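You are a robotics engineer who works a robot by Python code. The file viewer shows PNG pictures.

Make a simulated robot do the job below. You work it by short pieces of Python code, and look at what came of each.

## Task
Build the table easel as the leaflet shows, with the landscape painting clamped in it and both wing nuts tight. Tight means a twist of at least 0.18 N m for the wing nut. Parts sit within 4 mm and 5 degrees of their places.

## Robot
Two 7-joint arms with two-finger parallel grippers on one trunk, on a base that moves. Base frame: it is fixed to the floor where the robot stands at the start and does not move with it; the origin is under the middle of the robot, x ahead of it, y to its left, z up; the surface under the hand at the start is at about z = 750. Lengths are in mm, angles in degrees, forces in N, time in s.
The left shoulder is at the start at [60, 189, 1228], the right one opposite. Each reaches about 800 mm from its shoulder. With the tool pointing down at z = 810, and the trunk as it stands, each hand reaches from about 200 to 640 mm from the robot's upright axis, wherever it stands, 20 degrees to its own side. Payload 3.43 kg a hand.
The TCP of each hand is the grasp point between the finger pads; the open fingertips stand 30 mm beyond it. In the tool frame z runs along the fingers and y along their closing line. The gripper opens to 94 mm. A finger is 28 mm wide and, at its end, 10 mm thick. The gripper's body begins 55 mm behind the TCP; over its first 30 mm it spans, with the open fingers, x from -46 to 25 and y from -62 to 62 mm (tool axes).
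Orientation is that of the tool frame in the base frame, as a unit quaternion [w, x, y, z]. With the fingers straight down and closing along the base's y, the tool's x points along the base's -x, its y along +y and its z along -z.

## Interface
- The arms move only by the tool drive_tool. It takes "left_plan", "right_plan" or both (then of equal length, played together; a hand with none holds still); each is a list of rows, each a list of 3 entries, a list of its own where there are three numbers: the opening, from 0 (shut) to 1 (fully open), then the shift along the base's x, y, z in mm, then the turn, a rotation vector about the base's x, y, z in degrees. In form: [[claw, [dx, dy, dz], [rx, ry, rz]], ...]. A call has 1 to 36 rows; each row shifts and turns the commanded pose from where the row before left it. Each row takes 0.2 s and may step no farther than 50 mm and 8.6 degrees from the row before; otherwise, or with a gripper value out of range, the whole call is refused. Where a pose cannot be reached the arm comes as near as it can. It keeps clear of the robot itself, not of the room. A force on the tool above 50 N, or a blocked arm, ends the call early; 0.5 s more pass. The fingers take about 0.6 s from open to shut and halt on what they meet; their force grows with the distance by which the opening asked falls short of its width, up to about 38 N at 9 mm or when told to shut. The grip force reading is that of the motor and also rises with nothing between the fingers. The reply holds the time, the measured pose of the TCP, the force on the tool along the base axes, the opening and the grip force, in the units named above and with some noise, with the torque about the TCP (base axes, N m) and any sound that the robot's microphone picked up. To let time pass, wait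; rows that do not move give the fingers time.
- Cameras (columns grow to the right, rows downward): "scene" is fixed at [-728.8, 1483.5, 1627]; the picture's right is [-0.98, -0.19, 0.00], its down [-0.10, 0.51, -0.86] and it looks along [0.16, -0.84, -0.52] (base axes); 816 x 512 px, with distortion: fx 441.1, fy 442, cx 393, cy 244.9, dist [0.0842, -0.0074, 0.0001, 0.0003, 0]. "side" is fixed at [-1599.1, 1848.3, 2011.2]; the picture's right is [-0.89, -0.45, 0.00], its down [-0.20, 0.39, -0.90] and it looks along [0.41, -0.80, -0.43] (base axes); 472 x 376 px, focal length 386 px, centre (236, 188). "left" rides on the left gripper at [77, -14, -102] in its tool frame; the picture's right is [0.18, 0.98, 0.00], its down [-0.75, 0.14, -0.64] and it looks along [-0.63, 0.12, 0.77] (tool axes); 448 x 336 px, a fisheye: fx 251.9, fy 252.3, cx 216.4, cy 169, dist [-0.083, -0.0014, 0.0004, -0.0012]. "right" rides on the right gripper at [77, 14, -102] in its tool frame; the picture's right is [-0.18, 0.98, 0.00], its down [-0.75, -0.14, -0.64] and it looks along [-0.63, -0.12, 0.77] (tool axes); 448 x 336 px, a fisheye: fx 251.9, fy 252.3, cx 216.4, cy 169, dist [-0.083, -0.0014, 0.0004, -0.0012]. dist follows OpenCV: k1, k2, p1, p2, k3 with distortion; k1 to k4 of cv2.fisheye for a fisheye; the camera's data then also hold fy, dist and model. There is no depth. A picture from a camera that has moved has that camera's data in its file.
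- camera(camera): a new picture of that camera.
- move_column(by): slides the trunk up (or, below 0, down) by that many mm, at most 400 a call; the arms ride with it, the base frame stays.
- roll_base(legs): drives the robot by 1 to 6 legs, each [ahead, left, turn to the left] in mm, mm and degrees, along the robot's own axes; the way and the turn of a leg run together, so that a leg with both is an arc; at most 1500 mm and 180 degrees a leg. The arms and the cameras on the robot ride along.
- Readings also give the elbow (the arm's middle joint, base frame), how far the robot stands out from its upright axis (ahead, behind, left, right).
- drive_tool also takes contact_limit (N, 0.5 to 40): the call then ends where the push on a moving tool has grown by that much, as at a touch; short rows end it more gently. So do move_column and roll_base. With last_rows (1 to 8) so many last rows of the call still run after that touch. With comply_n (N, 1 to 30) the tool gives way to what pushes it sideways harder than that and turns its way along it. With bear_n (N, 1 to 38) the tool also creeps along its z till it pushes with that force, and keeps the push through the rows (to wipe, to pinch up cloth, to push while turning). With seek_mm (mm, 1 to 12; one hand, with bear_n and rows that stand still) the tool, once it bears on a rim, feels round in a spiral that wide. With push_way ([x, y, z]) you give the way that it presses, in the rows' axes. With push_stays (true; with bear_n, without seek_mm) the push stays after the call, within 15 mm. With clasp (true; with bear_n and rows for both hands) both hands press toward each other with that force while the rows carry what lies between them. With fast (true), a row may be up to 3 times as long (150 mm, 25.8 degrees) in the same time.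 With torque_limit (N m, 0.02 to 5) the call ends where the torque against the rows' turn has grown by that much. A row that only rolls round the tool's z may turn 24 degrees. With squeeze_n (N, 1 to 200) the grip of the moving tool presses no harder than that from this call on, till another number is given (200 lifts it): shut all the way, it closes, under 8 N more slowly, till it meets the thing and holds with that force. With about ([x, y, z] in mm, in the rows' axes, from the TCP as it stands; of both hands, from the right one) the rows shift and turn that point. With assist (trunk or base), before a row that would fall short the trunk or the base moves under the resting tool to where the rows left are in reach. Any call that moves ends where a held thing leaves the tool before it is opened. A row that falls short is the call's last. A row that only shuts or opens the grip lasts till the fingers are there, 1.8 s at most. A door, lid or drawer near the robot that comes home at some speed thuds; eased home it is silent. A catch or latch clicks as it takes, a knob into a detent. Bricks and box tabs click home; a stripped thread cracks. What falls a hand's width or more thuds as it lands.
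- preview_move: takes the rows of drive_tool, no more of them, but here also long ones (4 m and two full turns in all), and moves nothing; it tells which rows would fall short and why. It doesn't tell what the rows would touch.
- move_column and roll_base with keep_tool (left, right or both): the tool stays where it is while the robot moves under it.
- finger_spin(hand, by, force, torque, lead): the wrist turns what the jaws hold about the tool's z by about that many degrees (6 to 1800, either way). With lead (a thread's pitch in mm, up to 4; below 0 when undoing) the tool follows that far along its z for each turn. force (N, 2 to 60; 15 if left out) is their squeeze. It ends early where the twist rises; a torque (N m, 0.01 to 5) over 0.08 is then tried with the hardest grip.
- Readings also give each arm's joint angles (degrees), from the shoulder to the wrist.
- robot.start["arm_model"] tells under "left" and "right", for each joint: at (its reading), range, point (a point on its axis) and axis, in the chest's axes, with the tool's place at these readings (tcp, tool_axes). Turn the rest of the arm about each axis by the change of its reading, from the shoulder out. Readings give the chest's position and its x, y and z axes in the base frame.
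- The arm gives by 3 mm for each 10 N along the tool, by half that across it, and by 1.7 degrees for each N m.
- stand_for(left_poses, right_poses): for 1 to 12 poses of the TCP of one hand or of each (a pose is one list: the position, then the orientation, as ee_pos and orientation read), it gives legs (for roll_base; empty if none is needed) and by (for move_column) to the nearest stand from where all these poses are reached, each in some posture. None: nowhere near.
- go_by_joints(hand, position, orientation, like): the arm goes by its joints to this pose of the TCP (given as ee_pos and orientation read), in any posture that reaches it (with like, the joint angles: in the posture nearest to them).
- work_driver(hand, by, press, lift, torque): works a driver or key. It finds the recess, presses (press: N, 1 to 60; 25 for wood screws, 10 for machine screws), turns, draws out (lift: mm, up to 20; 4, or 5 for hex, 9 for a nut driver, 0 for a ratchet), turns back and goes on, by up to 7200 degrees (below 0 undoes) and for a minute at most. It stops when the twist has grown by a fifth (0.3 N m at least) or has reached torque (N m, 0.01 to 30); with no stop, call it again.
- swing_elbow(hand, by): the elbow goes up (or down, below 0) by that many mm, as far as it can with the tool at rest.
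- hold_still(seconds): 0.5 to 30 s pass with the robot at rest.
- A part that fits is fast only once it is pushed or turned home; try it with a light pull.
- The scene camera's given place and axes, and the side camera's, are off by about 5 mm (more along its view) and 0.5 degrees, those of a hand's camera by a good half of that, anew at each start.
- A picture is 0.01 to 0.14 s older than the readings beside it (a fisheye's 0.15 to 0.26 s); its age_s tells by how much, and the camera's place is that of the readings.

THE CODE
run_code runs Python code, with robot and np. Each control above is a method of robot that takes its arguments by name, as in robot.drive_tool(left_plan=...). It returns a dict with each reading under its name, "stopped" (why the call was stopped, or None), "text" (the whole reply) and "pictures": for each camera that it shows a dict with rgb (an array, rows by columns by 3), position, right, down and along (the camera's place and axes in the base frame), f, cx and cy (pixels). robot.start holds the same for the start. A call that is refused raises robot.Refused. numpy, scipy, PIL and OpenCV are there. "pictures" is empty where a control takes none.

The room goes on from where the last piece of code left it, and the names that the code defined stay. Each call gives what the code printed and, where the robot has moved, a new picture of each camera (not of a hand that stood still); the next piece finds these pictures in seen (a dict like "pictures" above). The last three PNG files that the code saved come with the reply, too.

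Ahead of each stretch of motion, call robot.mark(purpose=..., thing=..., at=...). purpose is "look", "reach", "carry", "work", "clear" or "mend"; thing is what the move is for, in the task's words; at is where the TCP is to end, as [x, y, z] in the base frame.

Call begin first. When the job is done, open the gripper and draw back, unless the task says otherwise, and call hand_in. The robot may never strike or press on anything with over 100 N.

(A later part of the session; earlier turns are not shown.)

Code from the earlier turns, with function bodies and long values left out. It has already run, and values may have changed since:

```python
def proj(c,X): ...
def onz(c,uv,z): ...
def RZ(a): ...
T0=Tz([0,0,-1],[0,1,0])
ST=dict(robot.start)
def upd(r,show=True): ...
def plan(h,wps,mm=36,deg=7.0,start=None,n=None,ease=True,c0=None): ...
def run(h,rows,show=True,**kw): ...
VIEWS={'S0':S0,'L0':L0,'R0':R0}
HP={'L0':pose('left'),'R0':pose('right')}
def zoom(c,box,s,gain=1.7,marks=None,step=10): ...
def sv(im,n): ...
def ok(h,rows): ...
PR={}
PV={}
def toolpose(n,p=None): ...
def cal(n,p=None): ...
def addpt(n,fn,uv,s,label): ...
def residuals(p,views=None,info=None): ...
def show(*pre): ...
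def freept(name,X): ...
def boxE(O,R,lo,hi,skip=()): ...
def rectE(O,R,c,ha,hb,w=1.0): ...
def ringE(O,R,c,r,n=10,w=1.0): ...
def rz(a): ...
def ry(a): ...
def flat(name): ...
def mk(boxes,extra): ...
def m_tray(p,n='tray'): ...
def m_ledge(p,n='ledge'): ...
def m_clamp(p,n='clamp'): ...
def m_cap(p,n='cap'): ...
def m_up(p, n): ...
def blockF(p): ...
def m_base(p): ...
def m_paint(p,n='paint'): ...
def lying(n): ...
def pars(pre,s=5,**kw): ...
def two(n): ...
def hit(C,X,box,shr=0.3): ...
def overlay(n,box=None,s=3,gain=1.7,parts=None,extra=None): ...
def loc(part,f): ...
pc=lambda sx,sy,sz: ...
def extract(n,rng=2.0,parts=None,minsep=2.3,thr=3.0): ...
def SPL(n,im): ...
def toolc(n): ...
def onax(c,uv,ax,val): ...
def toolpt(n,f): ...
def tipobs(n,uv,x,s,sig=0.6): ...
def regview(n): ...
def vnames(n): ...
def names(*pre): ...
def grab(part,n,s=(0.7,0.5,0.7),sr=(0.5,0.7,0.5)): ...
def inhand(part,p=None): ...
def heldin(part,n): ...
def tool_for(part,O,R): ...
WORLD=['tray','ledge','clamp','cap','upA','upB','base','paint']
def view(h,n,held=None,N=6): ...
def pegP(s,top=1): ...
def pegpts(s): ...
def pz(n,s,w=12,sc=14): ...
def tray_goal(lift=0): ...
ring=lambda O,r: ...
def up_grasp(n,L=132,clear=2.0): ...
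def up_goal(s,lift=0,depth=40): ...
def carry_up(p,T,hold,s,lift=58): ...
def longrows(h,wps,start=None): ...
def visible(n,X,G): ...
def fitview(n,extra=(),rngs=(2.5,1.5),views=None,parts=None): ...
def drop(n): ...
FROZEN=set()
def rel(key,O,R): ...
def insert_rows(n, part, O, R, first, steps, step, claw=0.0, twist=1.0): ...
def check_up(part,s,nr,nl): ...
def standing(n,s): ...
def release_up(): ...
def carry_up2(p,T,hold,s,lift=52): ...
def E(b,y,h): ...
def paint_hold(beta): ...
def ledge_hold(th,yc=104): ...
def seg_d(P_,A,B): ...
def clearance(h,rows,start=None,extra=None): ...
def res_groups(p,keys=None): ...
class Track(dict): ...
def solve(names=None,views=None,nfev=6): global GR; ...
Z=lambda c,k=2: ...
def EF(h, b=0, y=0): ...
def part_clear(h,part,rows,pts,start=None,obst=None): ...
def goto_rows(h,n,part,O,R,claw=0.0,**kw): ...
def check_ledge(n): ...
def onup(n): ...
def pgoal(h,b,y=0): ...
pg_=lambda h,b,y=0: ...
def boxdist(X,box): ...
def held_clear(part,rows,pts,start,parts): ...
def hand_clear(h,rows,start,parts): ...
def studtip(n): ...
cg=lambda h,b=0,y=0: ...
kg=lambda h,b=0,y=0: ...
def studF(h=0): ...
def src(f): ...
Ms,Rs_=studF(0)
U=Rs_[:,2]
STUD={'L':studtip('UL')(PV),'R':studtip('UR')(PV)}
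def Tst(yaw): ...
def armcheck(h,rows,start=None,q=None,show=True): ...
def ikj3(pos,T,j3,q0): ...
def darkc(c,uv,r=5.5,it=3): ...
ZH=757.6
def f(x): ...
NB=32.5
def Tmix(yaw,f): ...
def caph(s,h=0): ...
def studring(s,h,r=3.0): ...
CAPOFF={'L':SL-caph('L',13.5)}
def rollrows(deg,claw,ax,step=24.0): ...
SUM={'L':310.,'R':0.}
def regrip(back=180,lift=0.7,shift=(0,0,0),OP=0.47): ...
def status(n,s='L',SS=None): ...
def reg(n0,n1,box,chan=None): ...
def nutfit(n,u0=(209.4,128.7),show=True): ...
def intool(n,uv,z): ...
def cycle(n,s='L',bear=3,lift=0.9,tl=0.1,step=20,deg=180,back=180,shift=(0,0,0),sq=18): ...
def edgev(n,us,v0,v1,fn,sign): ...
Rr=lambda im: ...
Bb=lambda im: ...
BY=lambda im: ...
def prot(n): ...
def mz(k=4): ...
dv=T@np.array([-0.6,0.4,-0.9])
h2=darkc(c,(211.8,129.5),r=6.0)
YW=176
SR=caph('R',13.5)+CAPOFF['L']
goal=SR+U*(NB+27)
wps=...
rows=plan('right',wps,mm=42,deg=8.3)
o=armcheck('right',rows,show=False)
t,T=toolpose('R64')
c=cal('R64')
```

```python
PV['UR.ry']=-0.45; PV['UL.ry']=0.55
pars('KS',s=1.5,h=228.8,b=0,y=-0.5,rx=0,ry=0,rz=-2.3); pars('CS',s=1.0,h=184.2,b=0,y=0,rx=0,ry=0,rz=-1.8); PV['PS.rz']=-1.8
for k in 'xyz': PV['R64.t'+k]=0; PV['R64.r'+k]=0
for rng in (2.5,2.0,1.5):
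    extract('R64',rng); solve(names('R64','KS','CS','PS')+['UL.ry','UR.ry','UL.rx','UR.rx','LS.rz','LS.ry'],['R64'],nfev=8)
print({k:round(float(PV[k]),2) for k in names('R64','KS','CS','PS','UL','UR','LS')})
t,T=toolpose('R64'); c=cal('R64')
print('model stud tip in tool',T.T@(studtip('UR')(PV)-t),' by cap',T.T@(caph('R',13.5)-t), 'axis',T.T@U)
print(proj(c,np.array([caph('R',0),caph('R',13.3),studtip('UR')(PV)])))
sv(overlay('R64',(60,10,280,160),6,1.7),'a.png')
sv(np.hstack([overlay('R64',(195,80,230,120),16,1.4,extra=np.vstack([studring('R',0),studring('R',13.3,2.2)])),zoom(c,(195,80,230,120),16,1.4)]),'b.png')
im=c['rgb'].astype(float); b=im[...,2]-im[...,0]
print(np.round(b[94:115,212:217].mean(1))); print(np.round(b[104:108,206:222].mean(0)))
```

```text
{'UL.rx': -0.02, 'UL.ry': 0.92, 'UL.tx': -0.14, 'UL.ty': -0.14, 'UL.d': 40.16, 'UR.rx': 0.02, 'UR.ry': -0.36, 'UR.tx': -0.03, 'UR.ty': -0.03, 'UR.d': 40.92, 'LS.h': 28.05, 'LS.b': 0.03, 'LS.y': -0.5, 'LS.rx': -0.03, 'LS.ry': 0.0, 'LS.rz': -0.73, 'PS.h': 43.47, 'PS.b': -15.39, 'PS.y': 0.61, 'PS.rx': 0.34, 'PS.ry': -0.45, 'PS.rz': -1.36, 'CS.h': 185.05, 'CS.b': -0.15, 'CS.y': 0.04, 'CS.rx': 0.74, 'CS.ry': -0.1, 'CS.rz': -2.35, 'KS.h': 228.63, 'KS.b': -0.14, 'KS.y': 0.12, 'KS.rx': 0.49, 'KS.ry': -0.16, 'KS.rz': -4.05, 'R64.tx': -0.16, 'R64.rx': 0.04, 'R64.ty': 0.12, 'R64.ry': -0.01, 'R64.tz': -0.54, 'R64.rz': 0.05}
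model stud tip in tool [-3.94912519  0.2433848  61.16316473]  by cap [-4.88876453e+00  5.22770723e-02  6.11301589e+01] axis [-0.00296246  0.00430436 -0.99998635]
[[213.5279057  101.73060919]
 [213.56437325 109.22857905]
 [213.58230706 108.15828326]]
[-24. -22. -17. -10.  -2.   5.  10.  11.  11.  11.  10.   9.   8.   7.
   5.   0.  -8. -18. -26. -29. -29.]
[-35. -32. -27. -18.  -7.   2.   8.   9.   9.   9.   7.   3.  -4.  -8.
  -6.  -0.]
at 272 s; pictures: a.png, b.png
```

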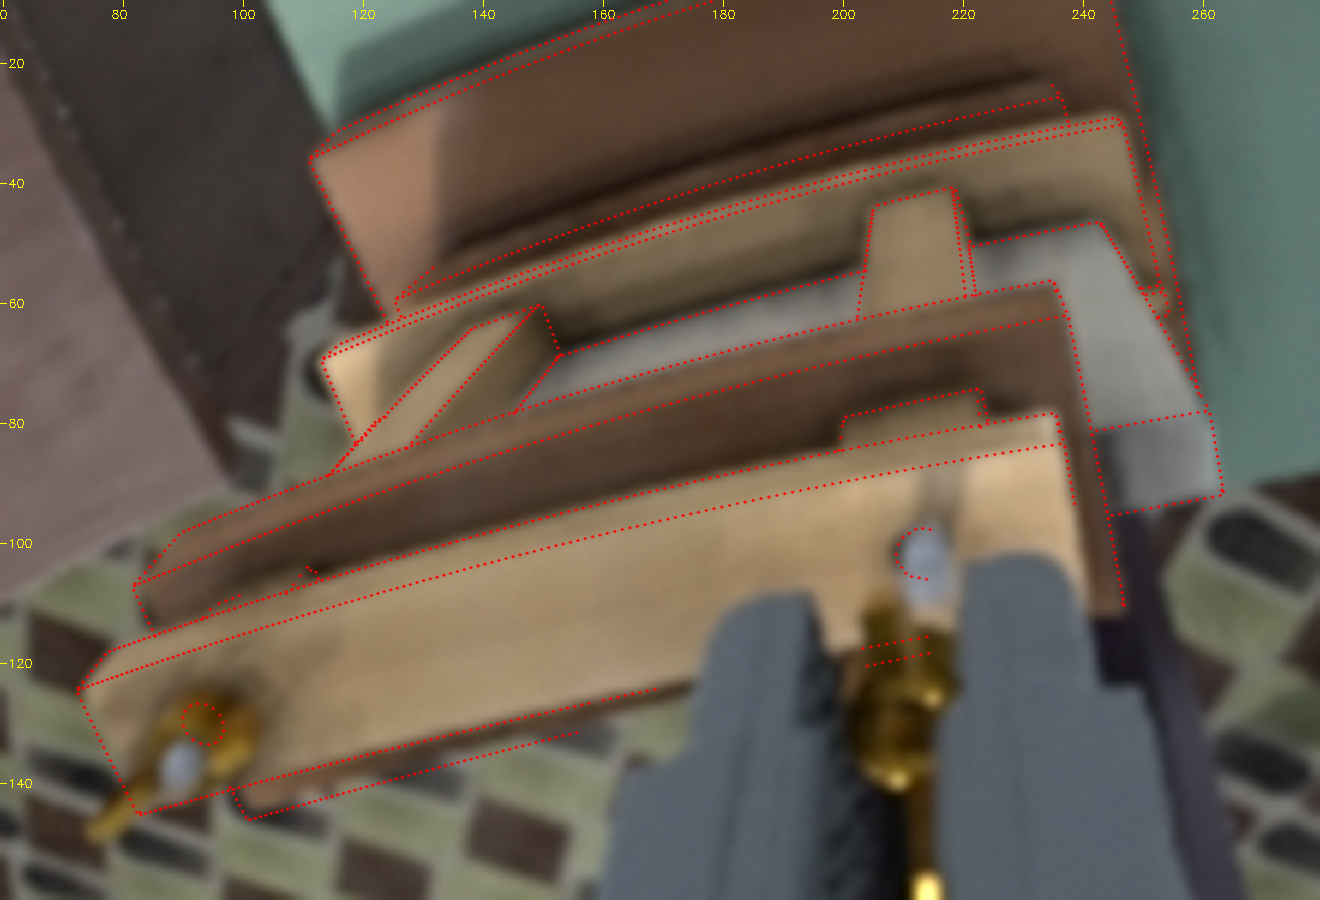

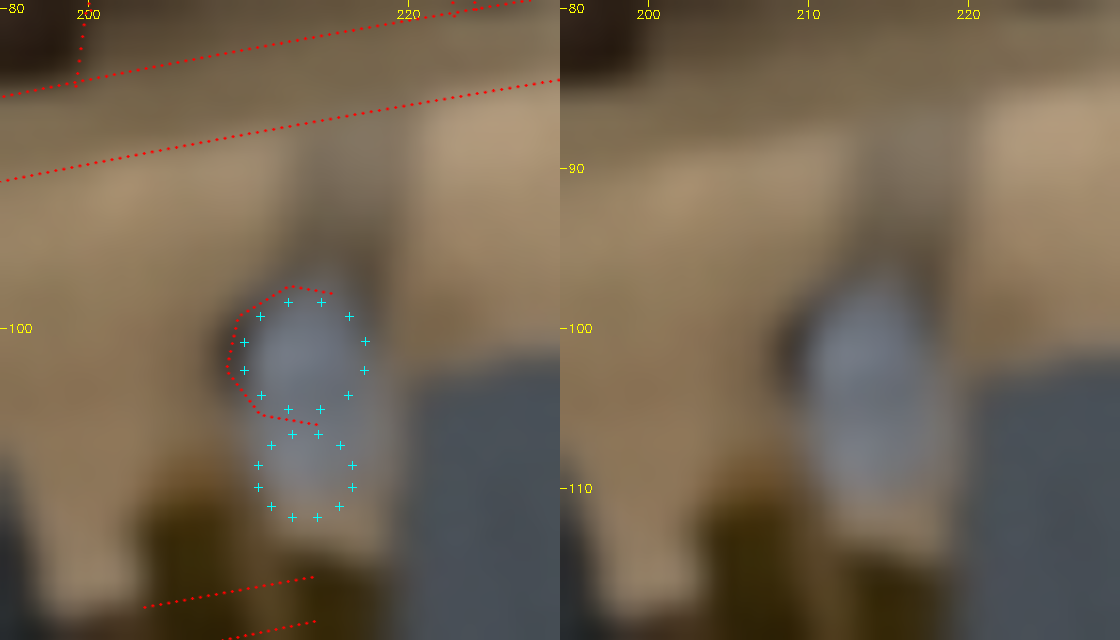

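```python
tip_t=intool('R64',(213.8,107.8),61.1); print(tip_t)
tip_t=0.7*tip_t+0.3*np.array([-3.95,0.24,61.1]); SR=t+T@tip_t; print(SR)
NUT=np.array([-0.55,-0.05,32.2])
Tg=Tst(YW); goal=SR+U*4-Tg@NUT
rows=plan('right',[(goal,Tg)],start=(t,T),mm=10,deg=4)+Z(0.0,3)
if ok('right',rows):
    r=run('right',rows,contact_limit=4)
    view('right','R65'); fitview('R65'); t,T=toolpose('R65'); print(np.round(HP['R65'][0],2),np.round(t,2),np.round(goal,2))
    print('stud in tool',T.T@(SR-t),T.T@U)
    sv(overlay('R65',(50,50,290,175),5,1.6,extra=np.array([SR])),'a.png')
```

```text
[-3.66097952  0.45798186 61.1       ]
[ 477.91618875  191.09127865 1075.08624614]
preview 7 rows: every row is in reach
t 273.9 stopped: None
  right [483.6, 191.8, 1111.1] [0.004, 0.996, -0.037, -0.085] F [-0.1, 0.0, 0.7] M [0.01, 0.03, 0.04] open 13.1 g 26.4 q [-20.3, 38.1, 3.1, 117.6, 6.5, 30.5, -161.3]
  chest [120.8, 256.6, 1330.4] robot [121.0, 254.8, -0.4]
  > right joints allow a turn about the tool's z of: [330.0, -10.0]
  > stops so far: 1
[ 482.41  190.78 1110.72] [ 484.18  191.3  1110.65] [ 484.75  190.93 1110.64]
stud in tool [-0.08708901  0.167886   36.11277931] [ 0.00363009  0.00310149 -0.9999886 ]
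at 274 s; pictures: scene, right, side, a.png
```

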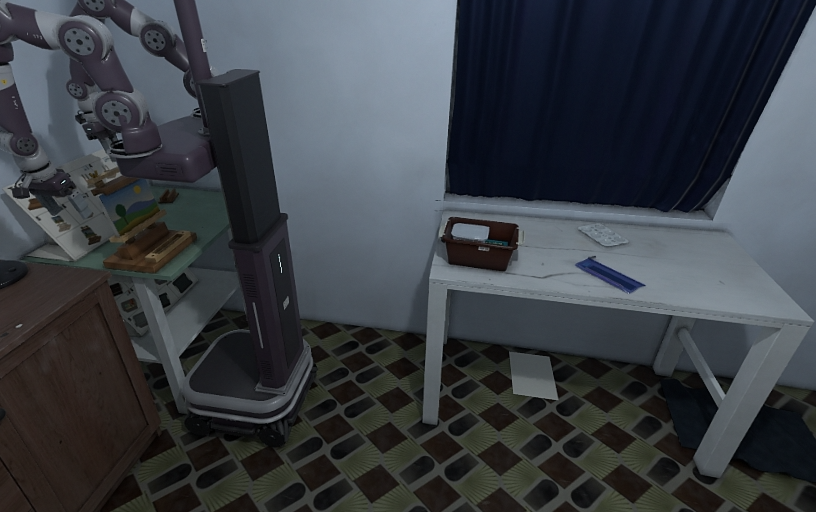

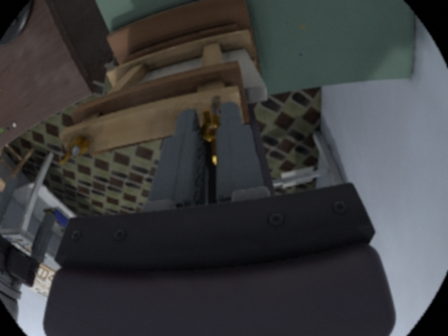

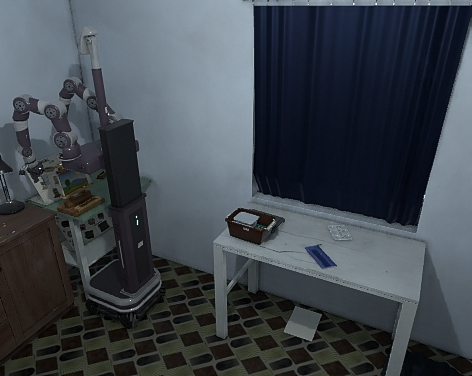

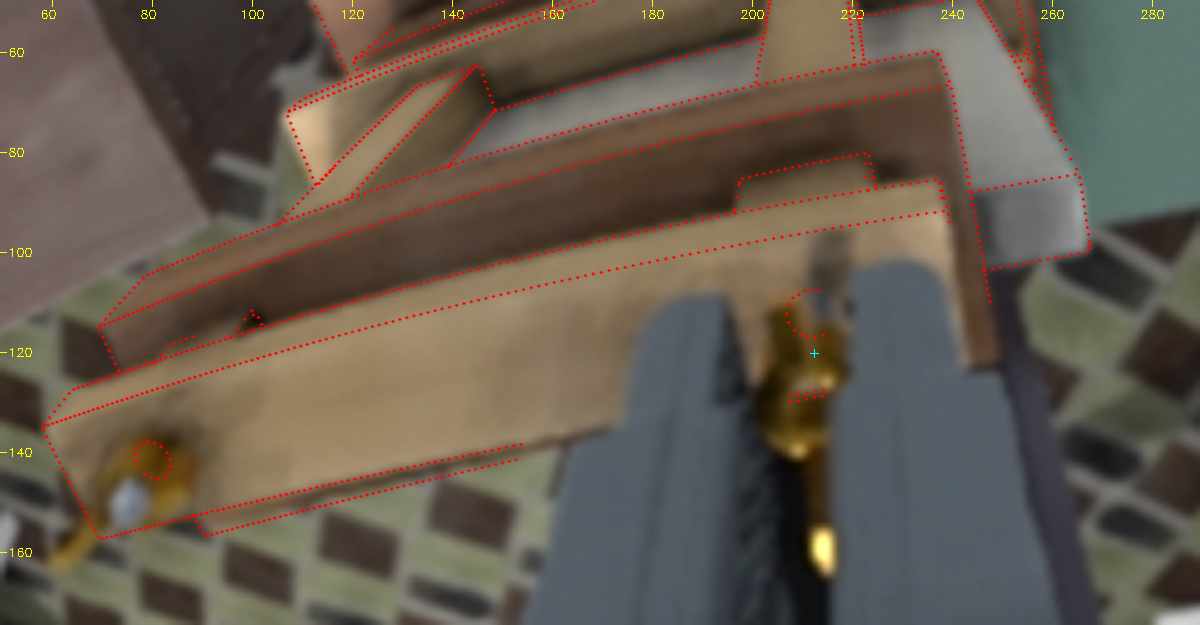

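```python
off=T.T@(SR-t)-NUT
rows=[[0.0,(T@np.array([off[0],off[1],1.5])).tolist(),[0,0,0]]]+[[0.0,(-U*a).tolist(),[0,0,0]] for a in [1.0]*4+[1.5]*3+[0.9]*6]+Z(0.0,2)
r=run('right',rows,contact_limit=3)
upd(robot.hold_still(seconds=0.5),False); print('F',np.round(Rs_.T@ST['right_mean force'],2),ST['right_torque'])
view('right','R66'); fitview('R66'); t,T=toolpose('R66'); print(np.round(HP['R66'][0],2),np.round(t,2))
print('stud in tool',T.T@(SR-t),'cap',T.T@(caph('R')-t))
sv(np.hstack([zoom(VIEWS[n],(190,95,235,170),10,2.2) for n in('R47','R65','R66')]),'b.png')
```

```text
t 277.2 stopped: stopped in row 14 (right hand): the force on the tool changed by as much as was asked; the commanded pose now lies on the row's line, as far along as the tool got
  right [481.7, 191.9, 1099.0] [0.005, 0.996, -0.036, -0.086] F [0.0, 0.2, -0.7] M [0.01, -0.02, 0.02] open 13.1 g 25.9 q [-20.3, 39.5, 4.0, 117.2, 6.9, 28.6, -161.8]
  chest [121.0, 256.7, 1330.4] robot [121.0, 254.8, -0.4]
  > right joints allow a turn about the tool's z of: [330.0, -10.0]
  > stops so far: 1
  > stopped in row 14 (right hand): the force on the tool changed by as much as was asked; the commanded pose now lies on the row's line, as far along as the tool got
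F [ 0.34  0.68 -1.03] [0.01, 0.01, -0.01]
[ 481.5   190.96 1097.54] [ 481.98  190.99 1097.75]
stud in tool [-0.14842968 -0.14005518 23.02169271] cap [-1.33750729 -0.53780839 36.54423787]
at 278 s; pictures: scene, right, side, b.png
```

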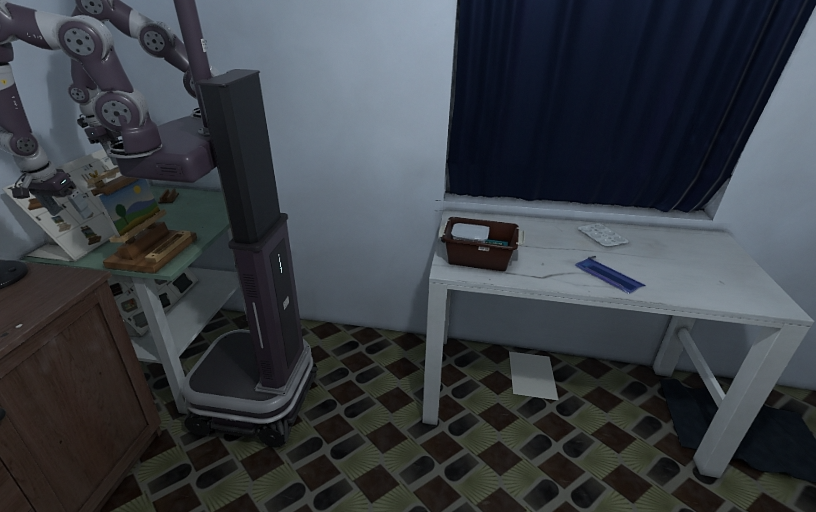

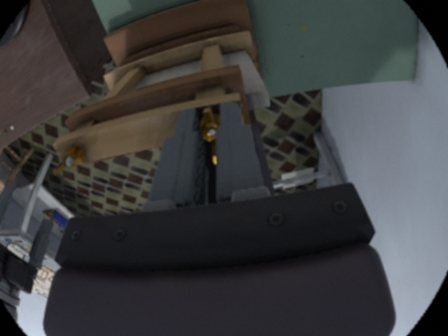

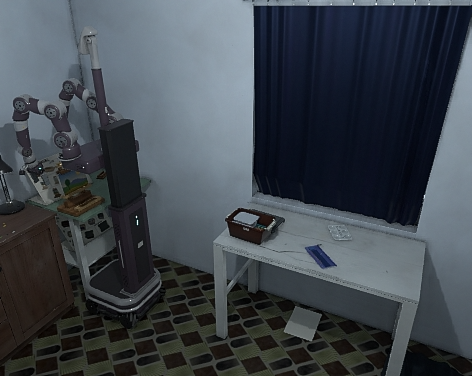

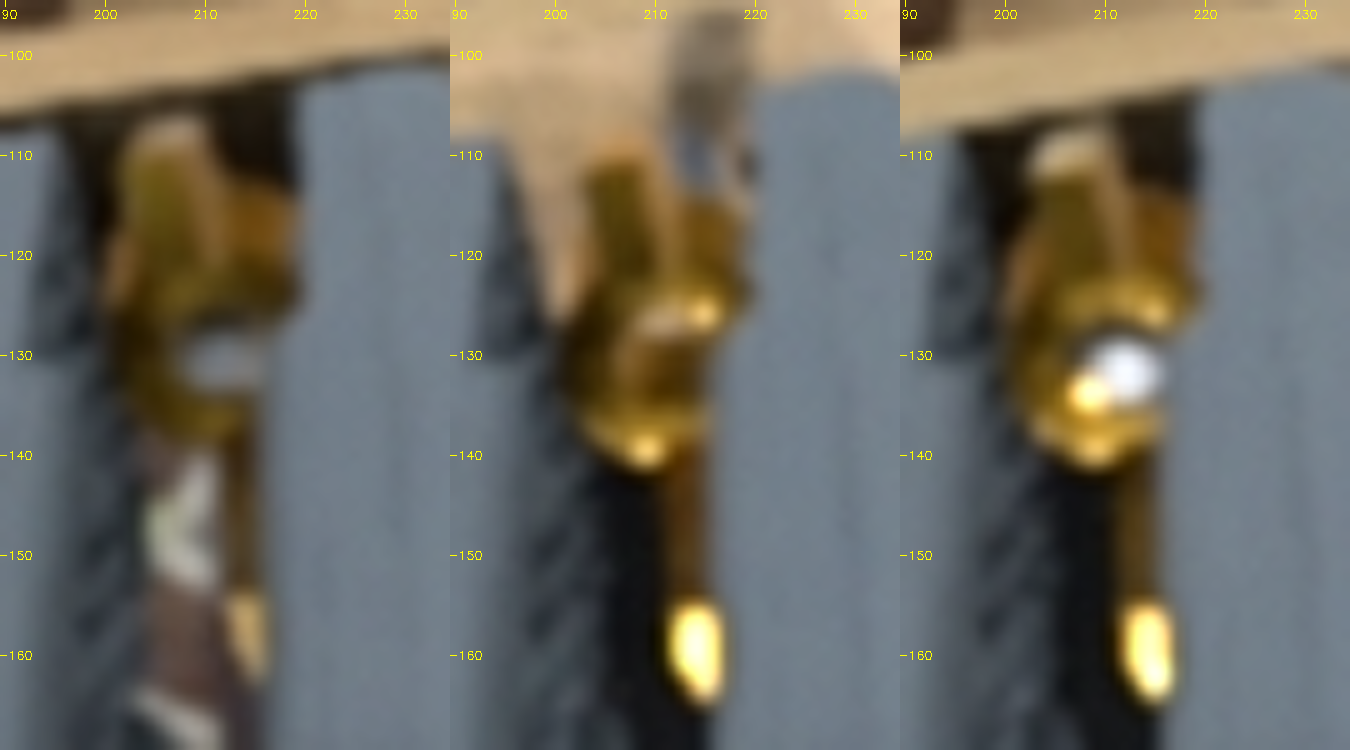

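```python
robot.mark(purpose='work',thing='wing nut',at=(t+Rs_[:,0]*3-U*4.3).tolist())
B_=Rs_[:,0]
r=run('right',[[0.0,(B_*0.9).tolist(),[0,0,0]] for i in range(3)]+Z(0.0,2),contact_limit=3.0)
print('F',np.round(Rs_.T@ST['right_mean force'],2))
view('right','R67')
PV['UR.ry']=0.2; PV['KS.rz']=-2.6; PV['CS.rz']=-1.3; pars('KS',s=1.5,h=228.8,b=0,y=0,rx=0,ry=0,rz=-2.6)
def refit(n,rngs=(3,2.0,1.5)):
    for rng in rngs:
        extract(n,rng); solve(names(n,'KS','CS','PS')+['UL.ry','UR.ry','UL.rx','UR.rx','LS.rz','LS.ry'],[n],nfev=8)
    print({k:round(float(PV[k]),2) for k in names('KS','CS')+['UL.ry','UR.ry','UL.rx','UR.rx','PS.rz','PS.b']},{k:round(float(PV[k]),2) for k in names(n)})
refit('R67'); t,T=toolpose('R67'); print(np.round(HP['R67'][0],2),np.round(t,2))
sv(overlay('R67',(40,10,290,175),5,1.7),'a.png')
```

```text
t 278.9 stopped: None
  right [483.3, 190.2, 1097.9] [0.004, 0.996, -0.037, -0.086] F [-1.9, -0.9, -1.2] M [0.01, 0.06, -0.03] open 13.1 g 26.1 q [-20.1, 39.8, 3.9, 116.7, 6.9, 29.0, -162.0]
  chest [120.7, 256.7, 1330.4] robot [121.0, 254.8, -0.4]
  > right joints allow a turn about the tool's z of: [330.0, -10.0]
  > stops so far: 1
F [-1.09  0.76 -1.71]
{'CS.h': 183.1, 'CS.b': 0.44, 'CS.y': -0.57, 'CS.rx': -0.14, 'CS.ry': -0.98, 'CS.rz': -1.8, 'KS.h': 227.76, 'KS.b': 0.19, 'KS.y': 0.64, 'KS.rx': -0.92, 'KS.ry': -0.24, 'KS.rz': -2.79, 'UL.ry': 0.85, 'UR.ry': -0.3, 'UL.rx': -0.01, 'UR.rx': 0.02, 'PS.rz': -1.09, 'PS.b': -15.21} {'R67.tx': -0.14, 'R67.rx': 0.01, 'R67.ty': 0.22, 'R67.ry': -0.0, 'R67.tz': -0.33, 'R67.rz': -0.01}
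[ 483.33  190.09 1097.63] [ 483.19  190.31 1097.3 ]
at 279 s; pictures: scene, side, a.png
```

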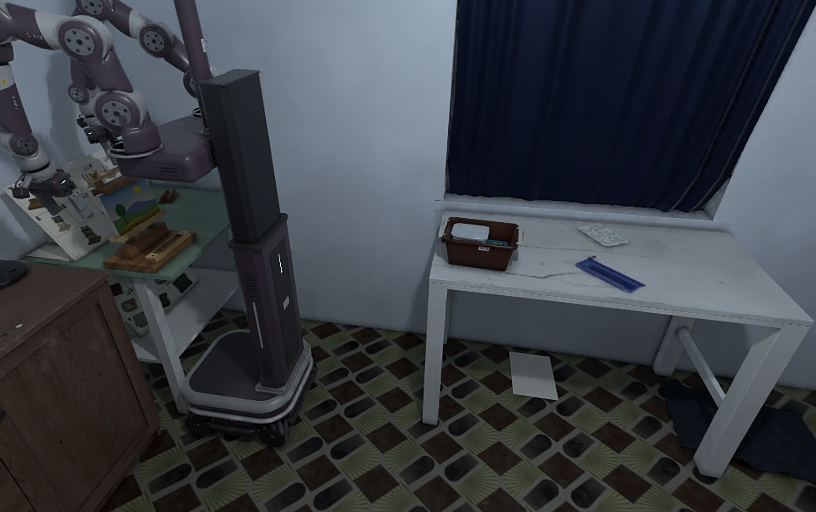

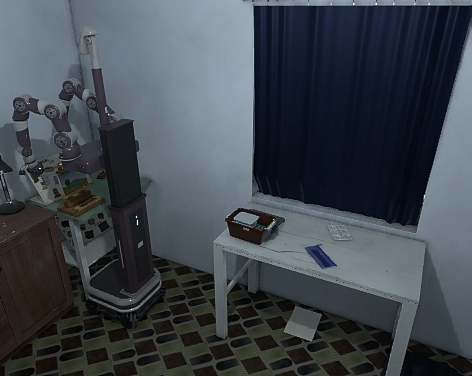

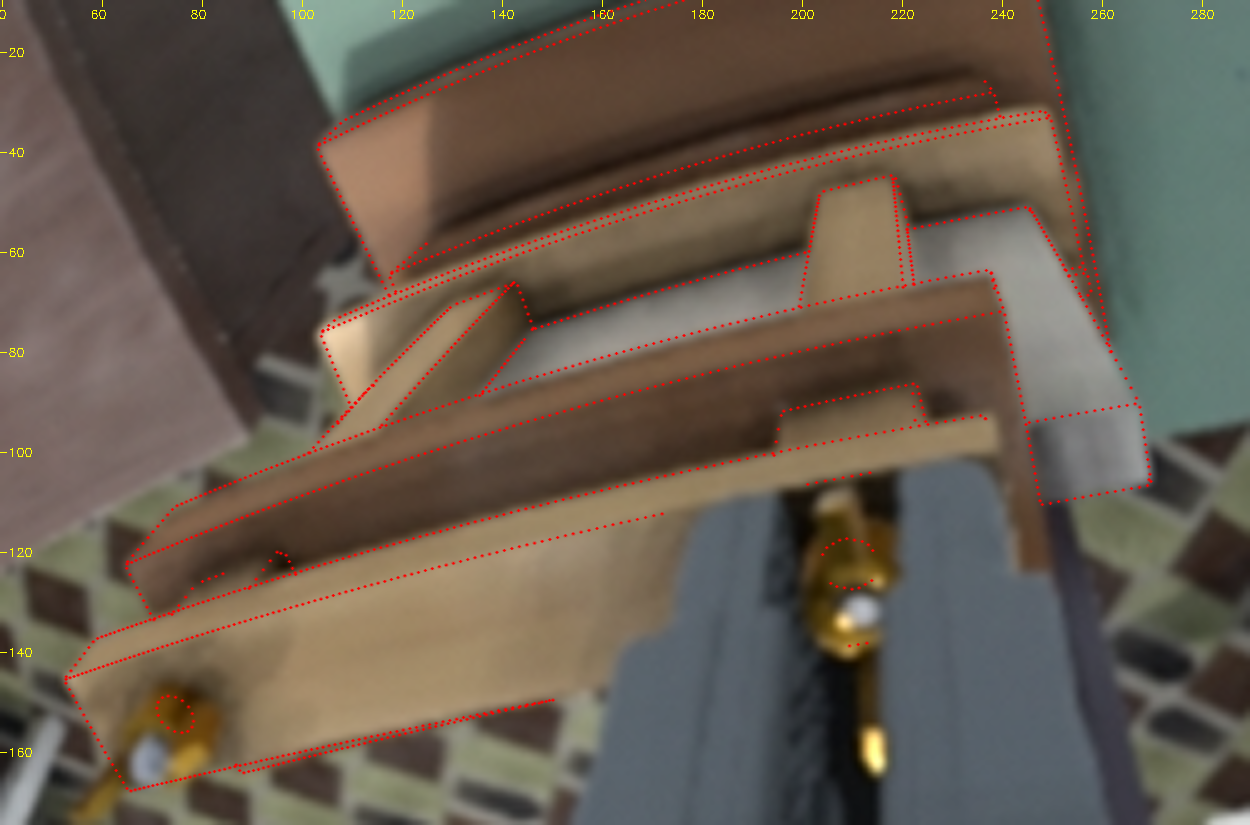

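```python
AX=(T[:,2]-U); AX/=np.linalg.norm(AX); print(AX)
SR=t+T@np.array([-0.3,-0.05,22.9])
j0=ST['right_joint angles'][6]
rows=Z(0.0,2)+rollrows(322,0.0,AX,23.8)+Z(0.0,2)
if ok('right',rows):
    r=run('right',rows,bear_n=3,torque_limit=0.12); SUM['R']+=ST['right_joint angles'][6]-j0
    t,T=status('R68','R')
    sv(overlay('R68',s=2),'a.png')
    sv(np.hstack([zoom(VIEWS[n],(190,95,235,170),10,2.2) for n in('R66','R67','R68')]),'b.png')
```

```text
[-1.72893346e-01  5.99012151e-04 -9.84940370e-01]
preview 19 rows: every row is in reach
t 283.0 stopped: None
  right [483.7, 191.4, 1097.6] [-0.026, 0.954, 0.286, -0.082] F [0.4, -0.1, 2.1] M [0.04, -0.01, -0.01] open 13.1 g 26.3 q [-19.9, 38.4, 7.0, 115.0, 7.3, 29.0, 159.7]
  chest [120.7, 256.8, 1330.4] robot [121.0, 254.7, -0.4]
  > right joints allow a turn about the tool's z of: [10.0, -330.0]
  > stops so far: 1
R68 sum 321.7 stud in tool [-1.08 -0.15 21.77] cap top [-0.66 -2.15 34.71] h 21.78 raw h 21.36 F [-0.17 -0.12  2.74] Mz -0.003
at 283 s; pictures: scene, right, side, a.png, b.png
```

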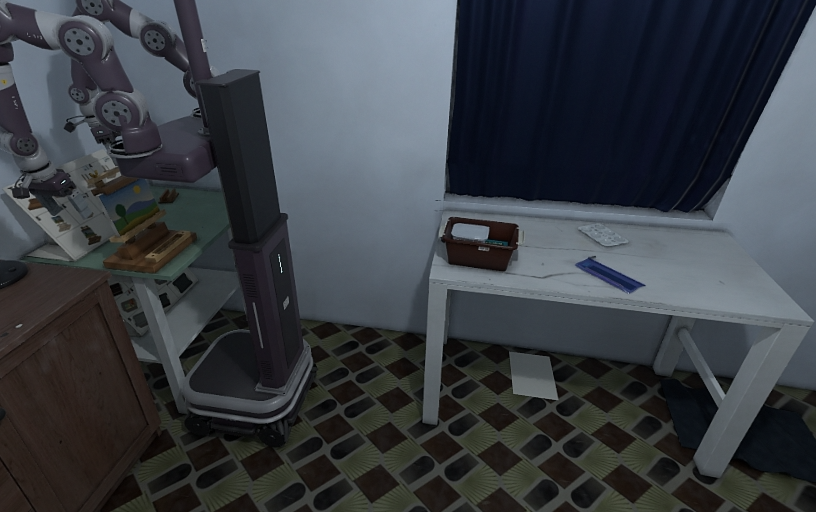

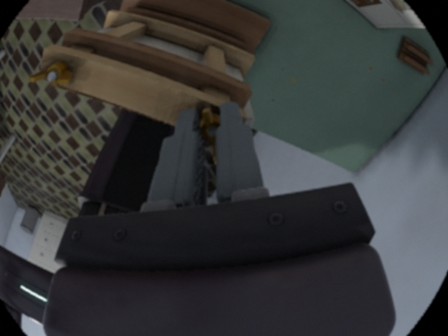

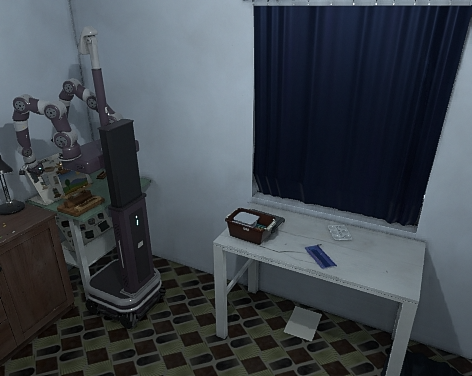

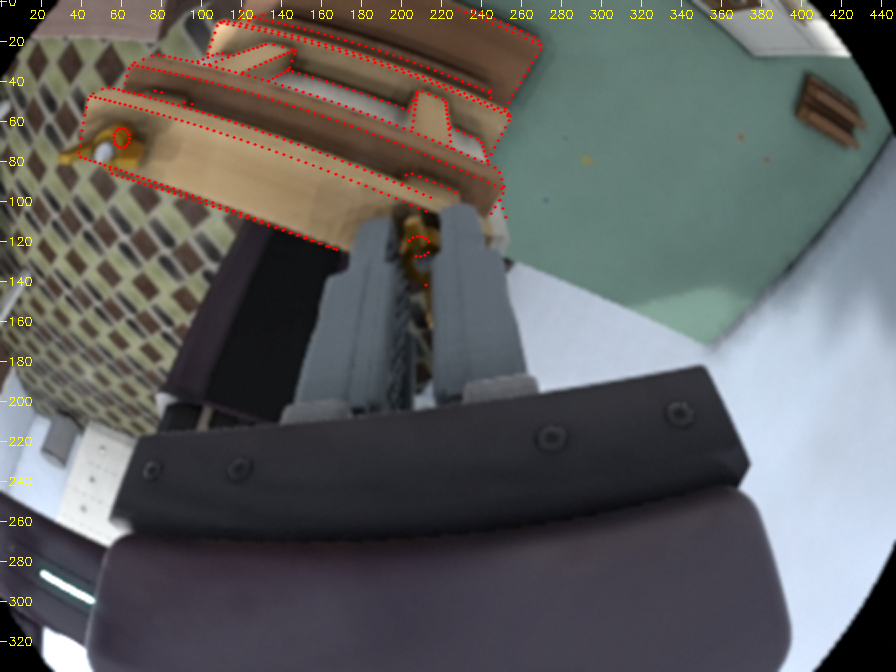

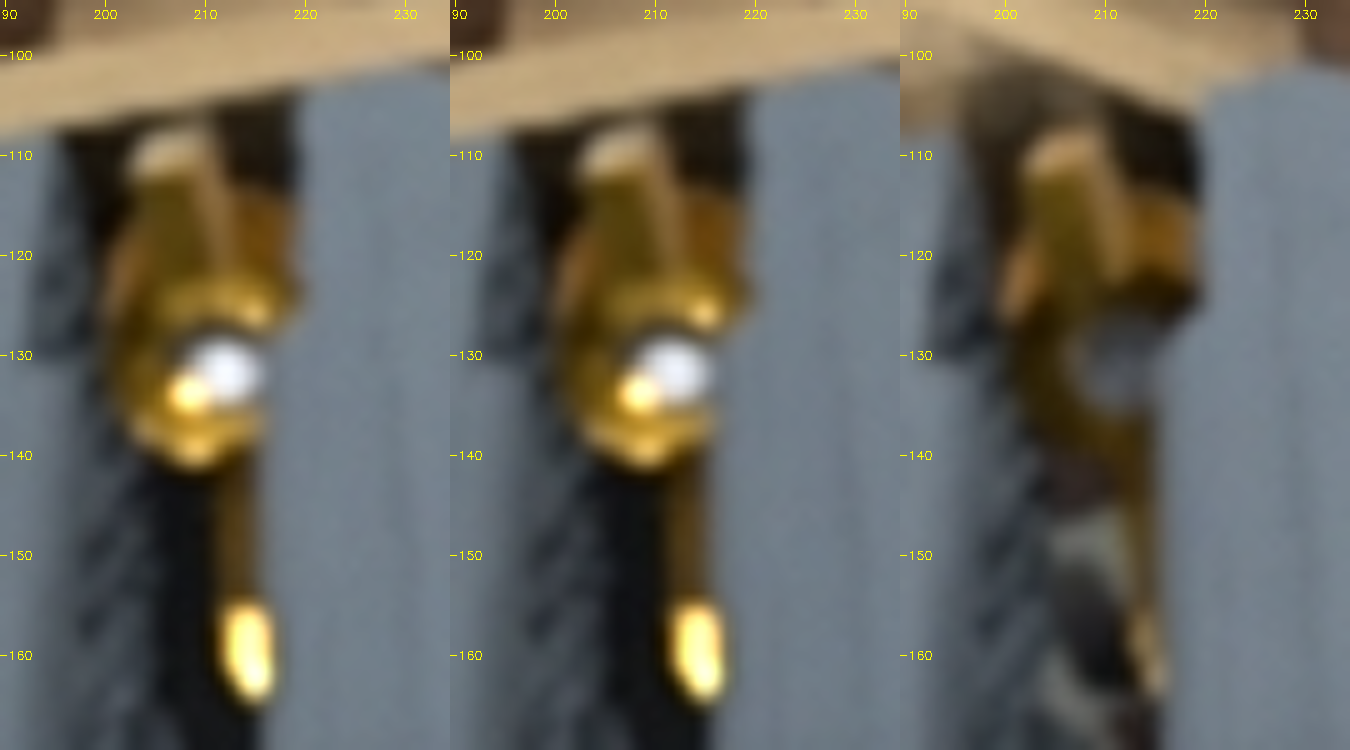

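```python
ns=[]
for n,lf in (('R69',1.3),('R70',0.9),('R71',0.9)):
    r=cycle(n,s='R',lift=lf,step=23.9,sq=22); ns.append(n); print(prot(n+'o'))
    if r is None or r['stopped'] or not 11<ST['right_opening']<15: break
sv(np.hstack([zoom(VIEWS[n+'o'],(185,100,235,165),9,2.0) for n in ns]),'a.png')
sv(np.hstack([zoom(VIEWS[n],(190,100,230,150),11,2.4) for n in ns]),'b.png')
```

```text
preview 13 rows: every row is in reach
open 13.2 F [0.4, 0.4, 2.7] stud px [212.5 131.2]
t 290.2 stopped: None
  right [482.7, 190.8, 1096.6] [-0.028, 0.954, 0.288, -0.083] F [0.3, 1.2, 2.6] M [0.0, -0.02, -0.01] open 13.2 g 22.0 q [-19.8, 35.3, 13.0, 111.4, 7.5, 29.8, 159.3]
  chest [121.0, 256.9, 1330.4] robot [121.0, 254.8, -0.4]
  > right joints allow a turn about the tool's z of: [10.0, -330.0]
  > stops so far: 1
R69 sum 500.0 stud in tool [-1.27 -0.7  21.38] cap top [-0.8  -2.61 34.32] h 21.37 raw h 21.92 F [0.43 0.91 2.89] Mz -0.01
(np.float64(115.33), np.float64(19.78))
preview 13 rows: every row is in reach
open 13.4 F [0.3, -0.2, -0.4] stud px [213.2 134.6]
t 297.6 stopped: None
  right [483.2, 190.2, 1095.0] [-0.028, 0.954, 0.287, -0.083] F [0.0, 0.3, 2.1] M [0.04, 0.03, 0.03] open 12.7 g 20.1 q [-19.8, 33.1, 17.6, 108.7, 7.3, 30.1, 159.5]
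  chest [120.8, 256.9, 1330.4] robot [121.0, 254.8, -0.4]
  > right joints allow a turn about the tool's z of: [10.0, -330.0]
  > stops so far: 1
R70 sum 678.7 stud in tool [-1.03 -0.63 20.08] cap top [-0.58 -2.56 33.02] h 20.08 raw h 20.78 F [-0.02  1.13  3.1 ] Mz 0.036
(np.float64(116.85), np.float64(20.88))
preview 13 rows: every row is in reach
open 12.4 F [-0.7, 0.7, 2.4] stud px [212.7 136.2]
t 305.3 stopped: None
  right [482.7, 190.7, 1094.1] [-0.027, 0.954, 0.287, -0.081] F [1.1, 1.4, 2.4] M [0.01, -0.02, -0.02] open 12.4 g 20.5 q [-19.9, 31.2, 21.0, 106.8, 7.0, 30.2, 160.0]
  chest [120.8, 256.9, 1330.4] robot [121.0, 254.8, -0.4]
  > right joints allow a turn about the tool's z of: [10.0, -330.0]
  > stops so far: 1
R71 sum 858.3000000000001 stud in tool [-1.03 -0.73 18.84] cap top [-0.63 -2.72 31.77] h 18.85 raw h 19.21 F [0.32 0.52 3.23] Mz -0.018
(np.float64(117.18), np.float64(22.18))
at 305 s; pictures: scene, side, a.png, b.png
```

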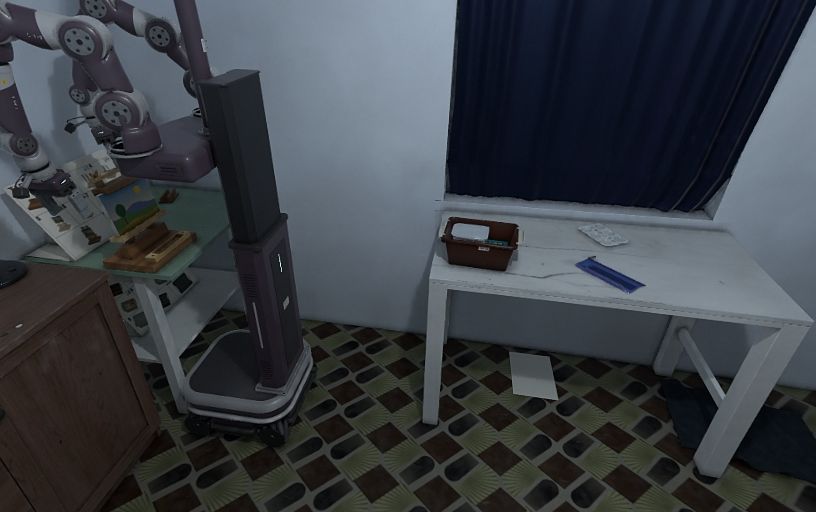

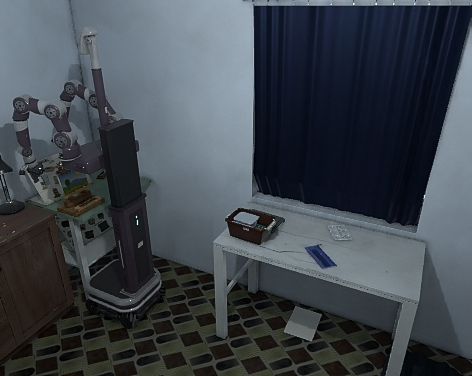

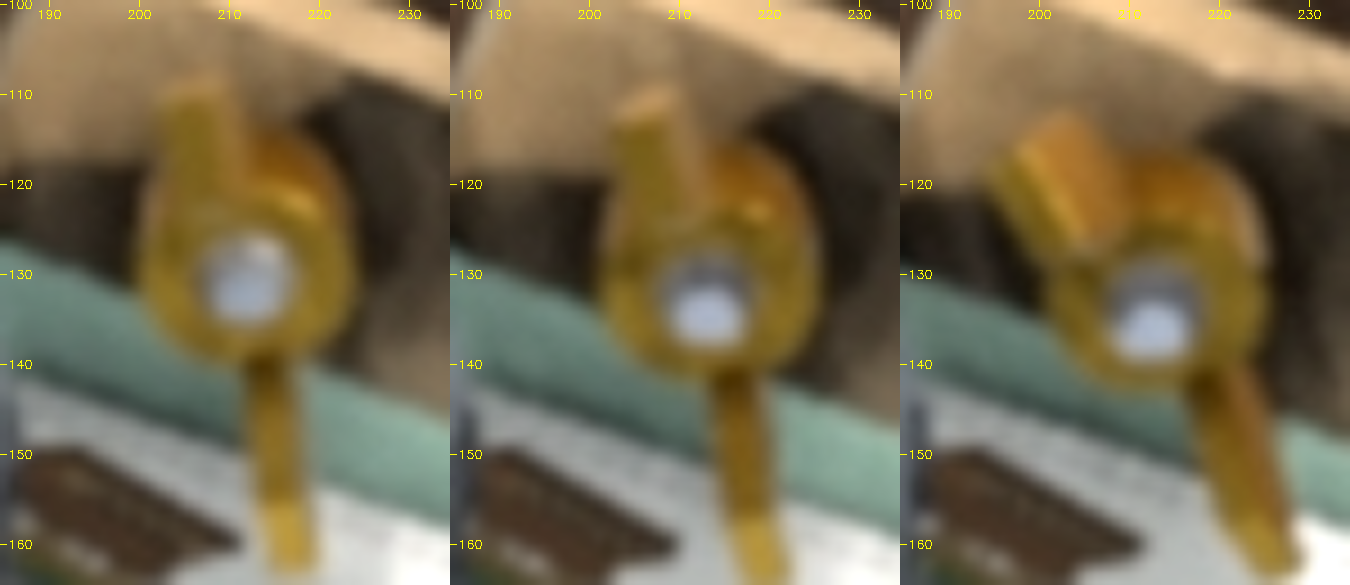

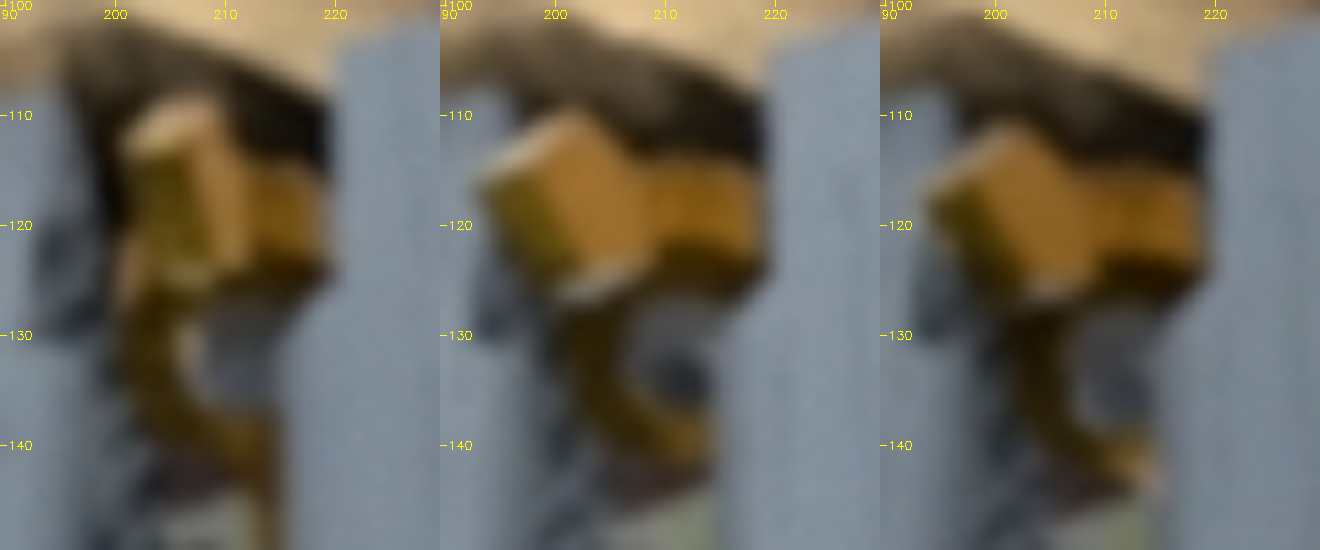

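```python
ns=[]; lf=2.7
for n in ('R72','R73','R74'):
    r=cycle(n,s='R',lift=lf,step=22,sq=20); ns.append(n); print(prot(n+'o'))
    if r is None or r['stopped'] or not 11<ST['right_opening']<15: break
    near=edgev(n,211.5+np.array([2,3,4.]),107,118,Rr,1); lf=float(np.clip(1.1+0.7*(near-112.7),0.3,2.5)); print('hub edge',near,'next lift',lf)
sv(np.hstack([zoom(VIEWS[n+'o'],(185,100,235,165),9,2.0) for n in ns]),'a.png')
sv(np.hstack([zoom(VIEWS[n],(190,100,230,150),11,2.4) for n in ns]),'b.png')
```

```text
preview 13 rows: every row is in reach
open 12.7 F [0.3, 0.8, 1.9] stud px [212.1 134.5]
t 312.4 stopped: None
  right [484.2, 191.1, 1094.7] [-0.029, 0.953, 0.289, -0.083] F [1.3, 1.7, 5.2] M [-0.01, -0.08, -0.02] open 12.6 g 19.5 q [-19.7, 29.9, 23.4, 105.1, 7.3, 31.1, 159.5]
  chest [120.9, 256.9, 1330.5] robot [121.0, 254.8, -0.4]
  > right joints allow a turn about the tool's z of: [10.0, -330.0]
  > stops so far: 1
R72 sum 1037.0 stud in tool [-0.85 -0.78 20.01] cap top [-0.44 -2.69 32.96] h 20.01 raw h 20.24 F [0.48 1.18 2.82] Mz -0.021
(np.float64(117.27), np.float64(20.57))
hub edge 113.28333333333296 next lift 1.5083333333330715
preview 13 rows: every row is in reach
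open 12.4 F [0.8, 1.5, 2.6] stud px [213.8 133.1]
t 319.9 stopped: None
  right [484.0, 190.5, 1095.1] [-0.026, 0.954, 0.287, -0.084] F [-0.1, 1.2, 1.7] M [0.05, 0.0, -0.03] open 12.3 g 18.9 q [-19.8, 29.1, 25.2, 103.7, 7.0, 31.6, 159.9]
  chest [120.8, 256.7, 1330.4] robot [121.0, 254.7, -0.4]
  > right joints allow a turn about the tool's z of: [10.0, -330.0]
  > stops so far: 1
R73 sum 1215.8 stud in tool [-1.05 -0.57 19.69] cap top [-0.59 -2.5  32.63] h 19.69 raw h 19.89 F [0.31 0.63 2.58] Mz -0.021
(np.float64(115.42), np.float64(21.0))
hub edge 112.99999999999966 next lift 1.3099999999997594
preview 13 rows: every row is in reach
open 12.7 F [0.3, 0.7, 0.8] stud px [212.5 134.8]
t 327.4 stopped: None
  right [483.6, 191.1, 1093.5] [-0.026, 0.954, 0.287, -0.081] F [1.3, 1.5, 4.8] M [0.05, 0.04, 0.05] open 12.6 g 20.6 q [-19.8, 28.3, 26.7, 102.9, 6.9, 31.4, 160.0]
  chest [120.6, 257.0, 1330.5] robot [121.0, 254.8, -0.4]
  > right joints allow a turn about the tool's z of: [10.0, -330.0]
  > stops so far: 1
R74 sum 1394.6 stud in tool [-0.99 -0.88 18.33] cap top [-0.56 -2.81 31.27] h 18.33 raw h 18.2 F [0.3  1.09 2.8 ] Mz 0.058
(np.float64(116.55), np.float64(21.2))
hub edge 113.93333333333294 next lift 1.9633333333330554
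at 327 s; pictures: scene, side, a.png, b.png
```

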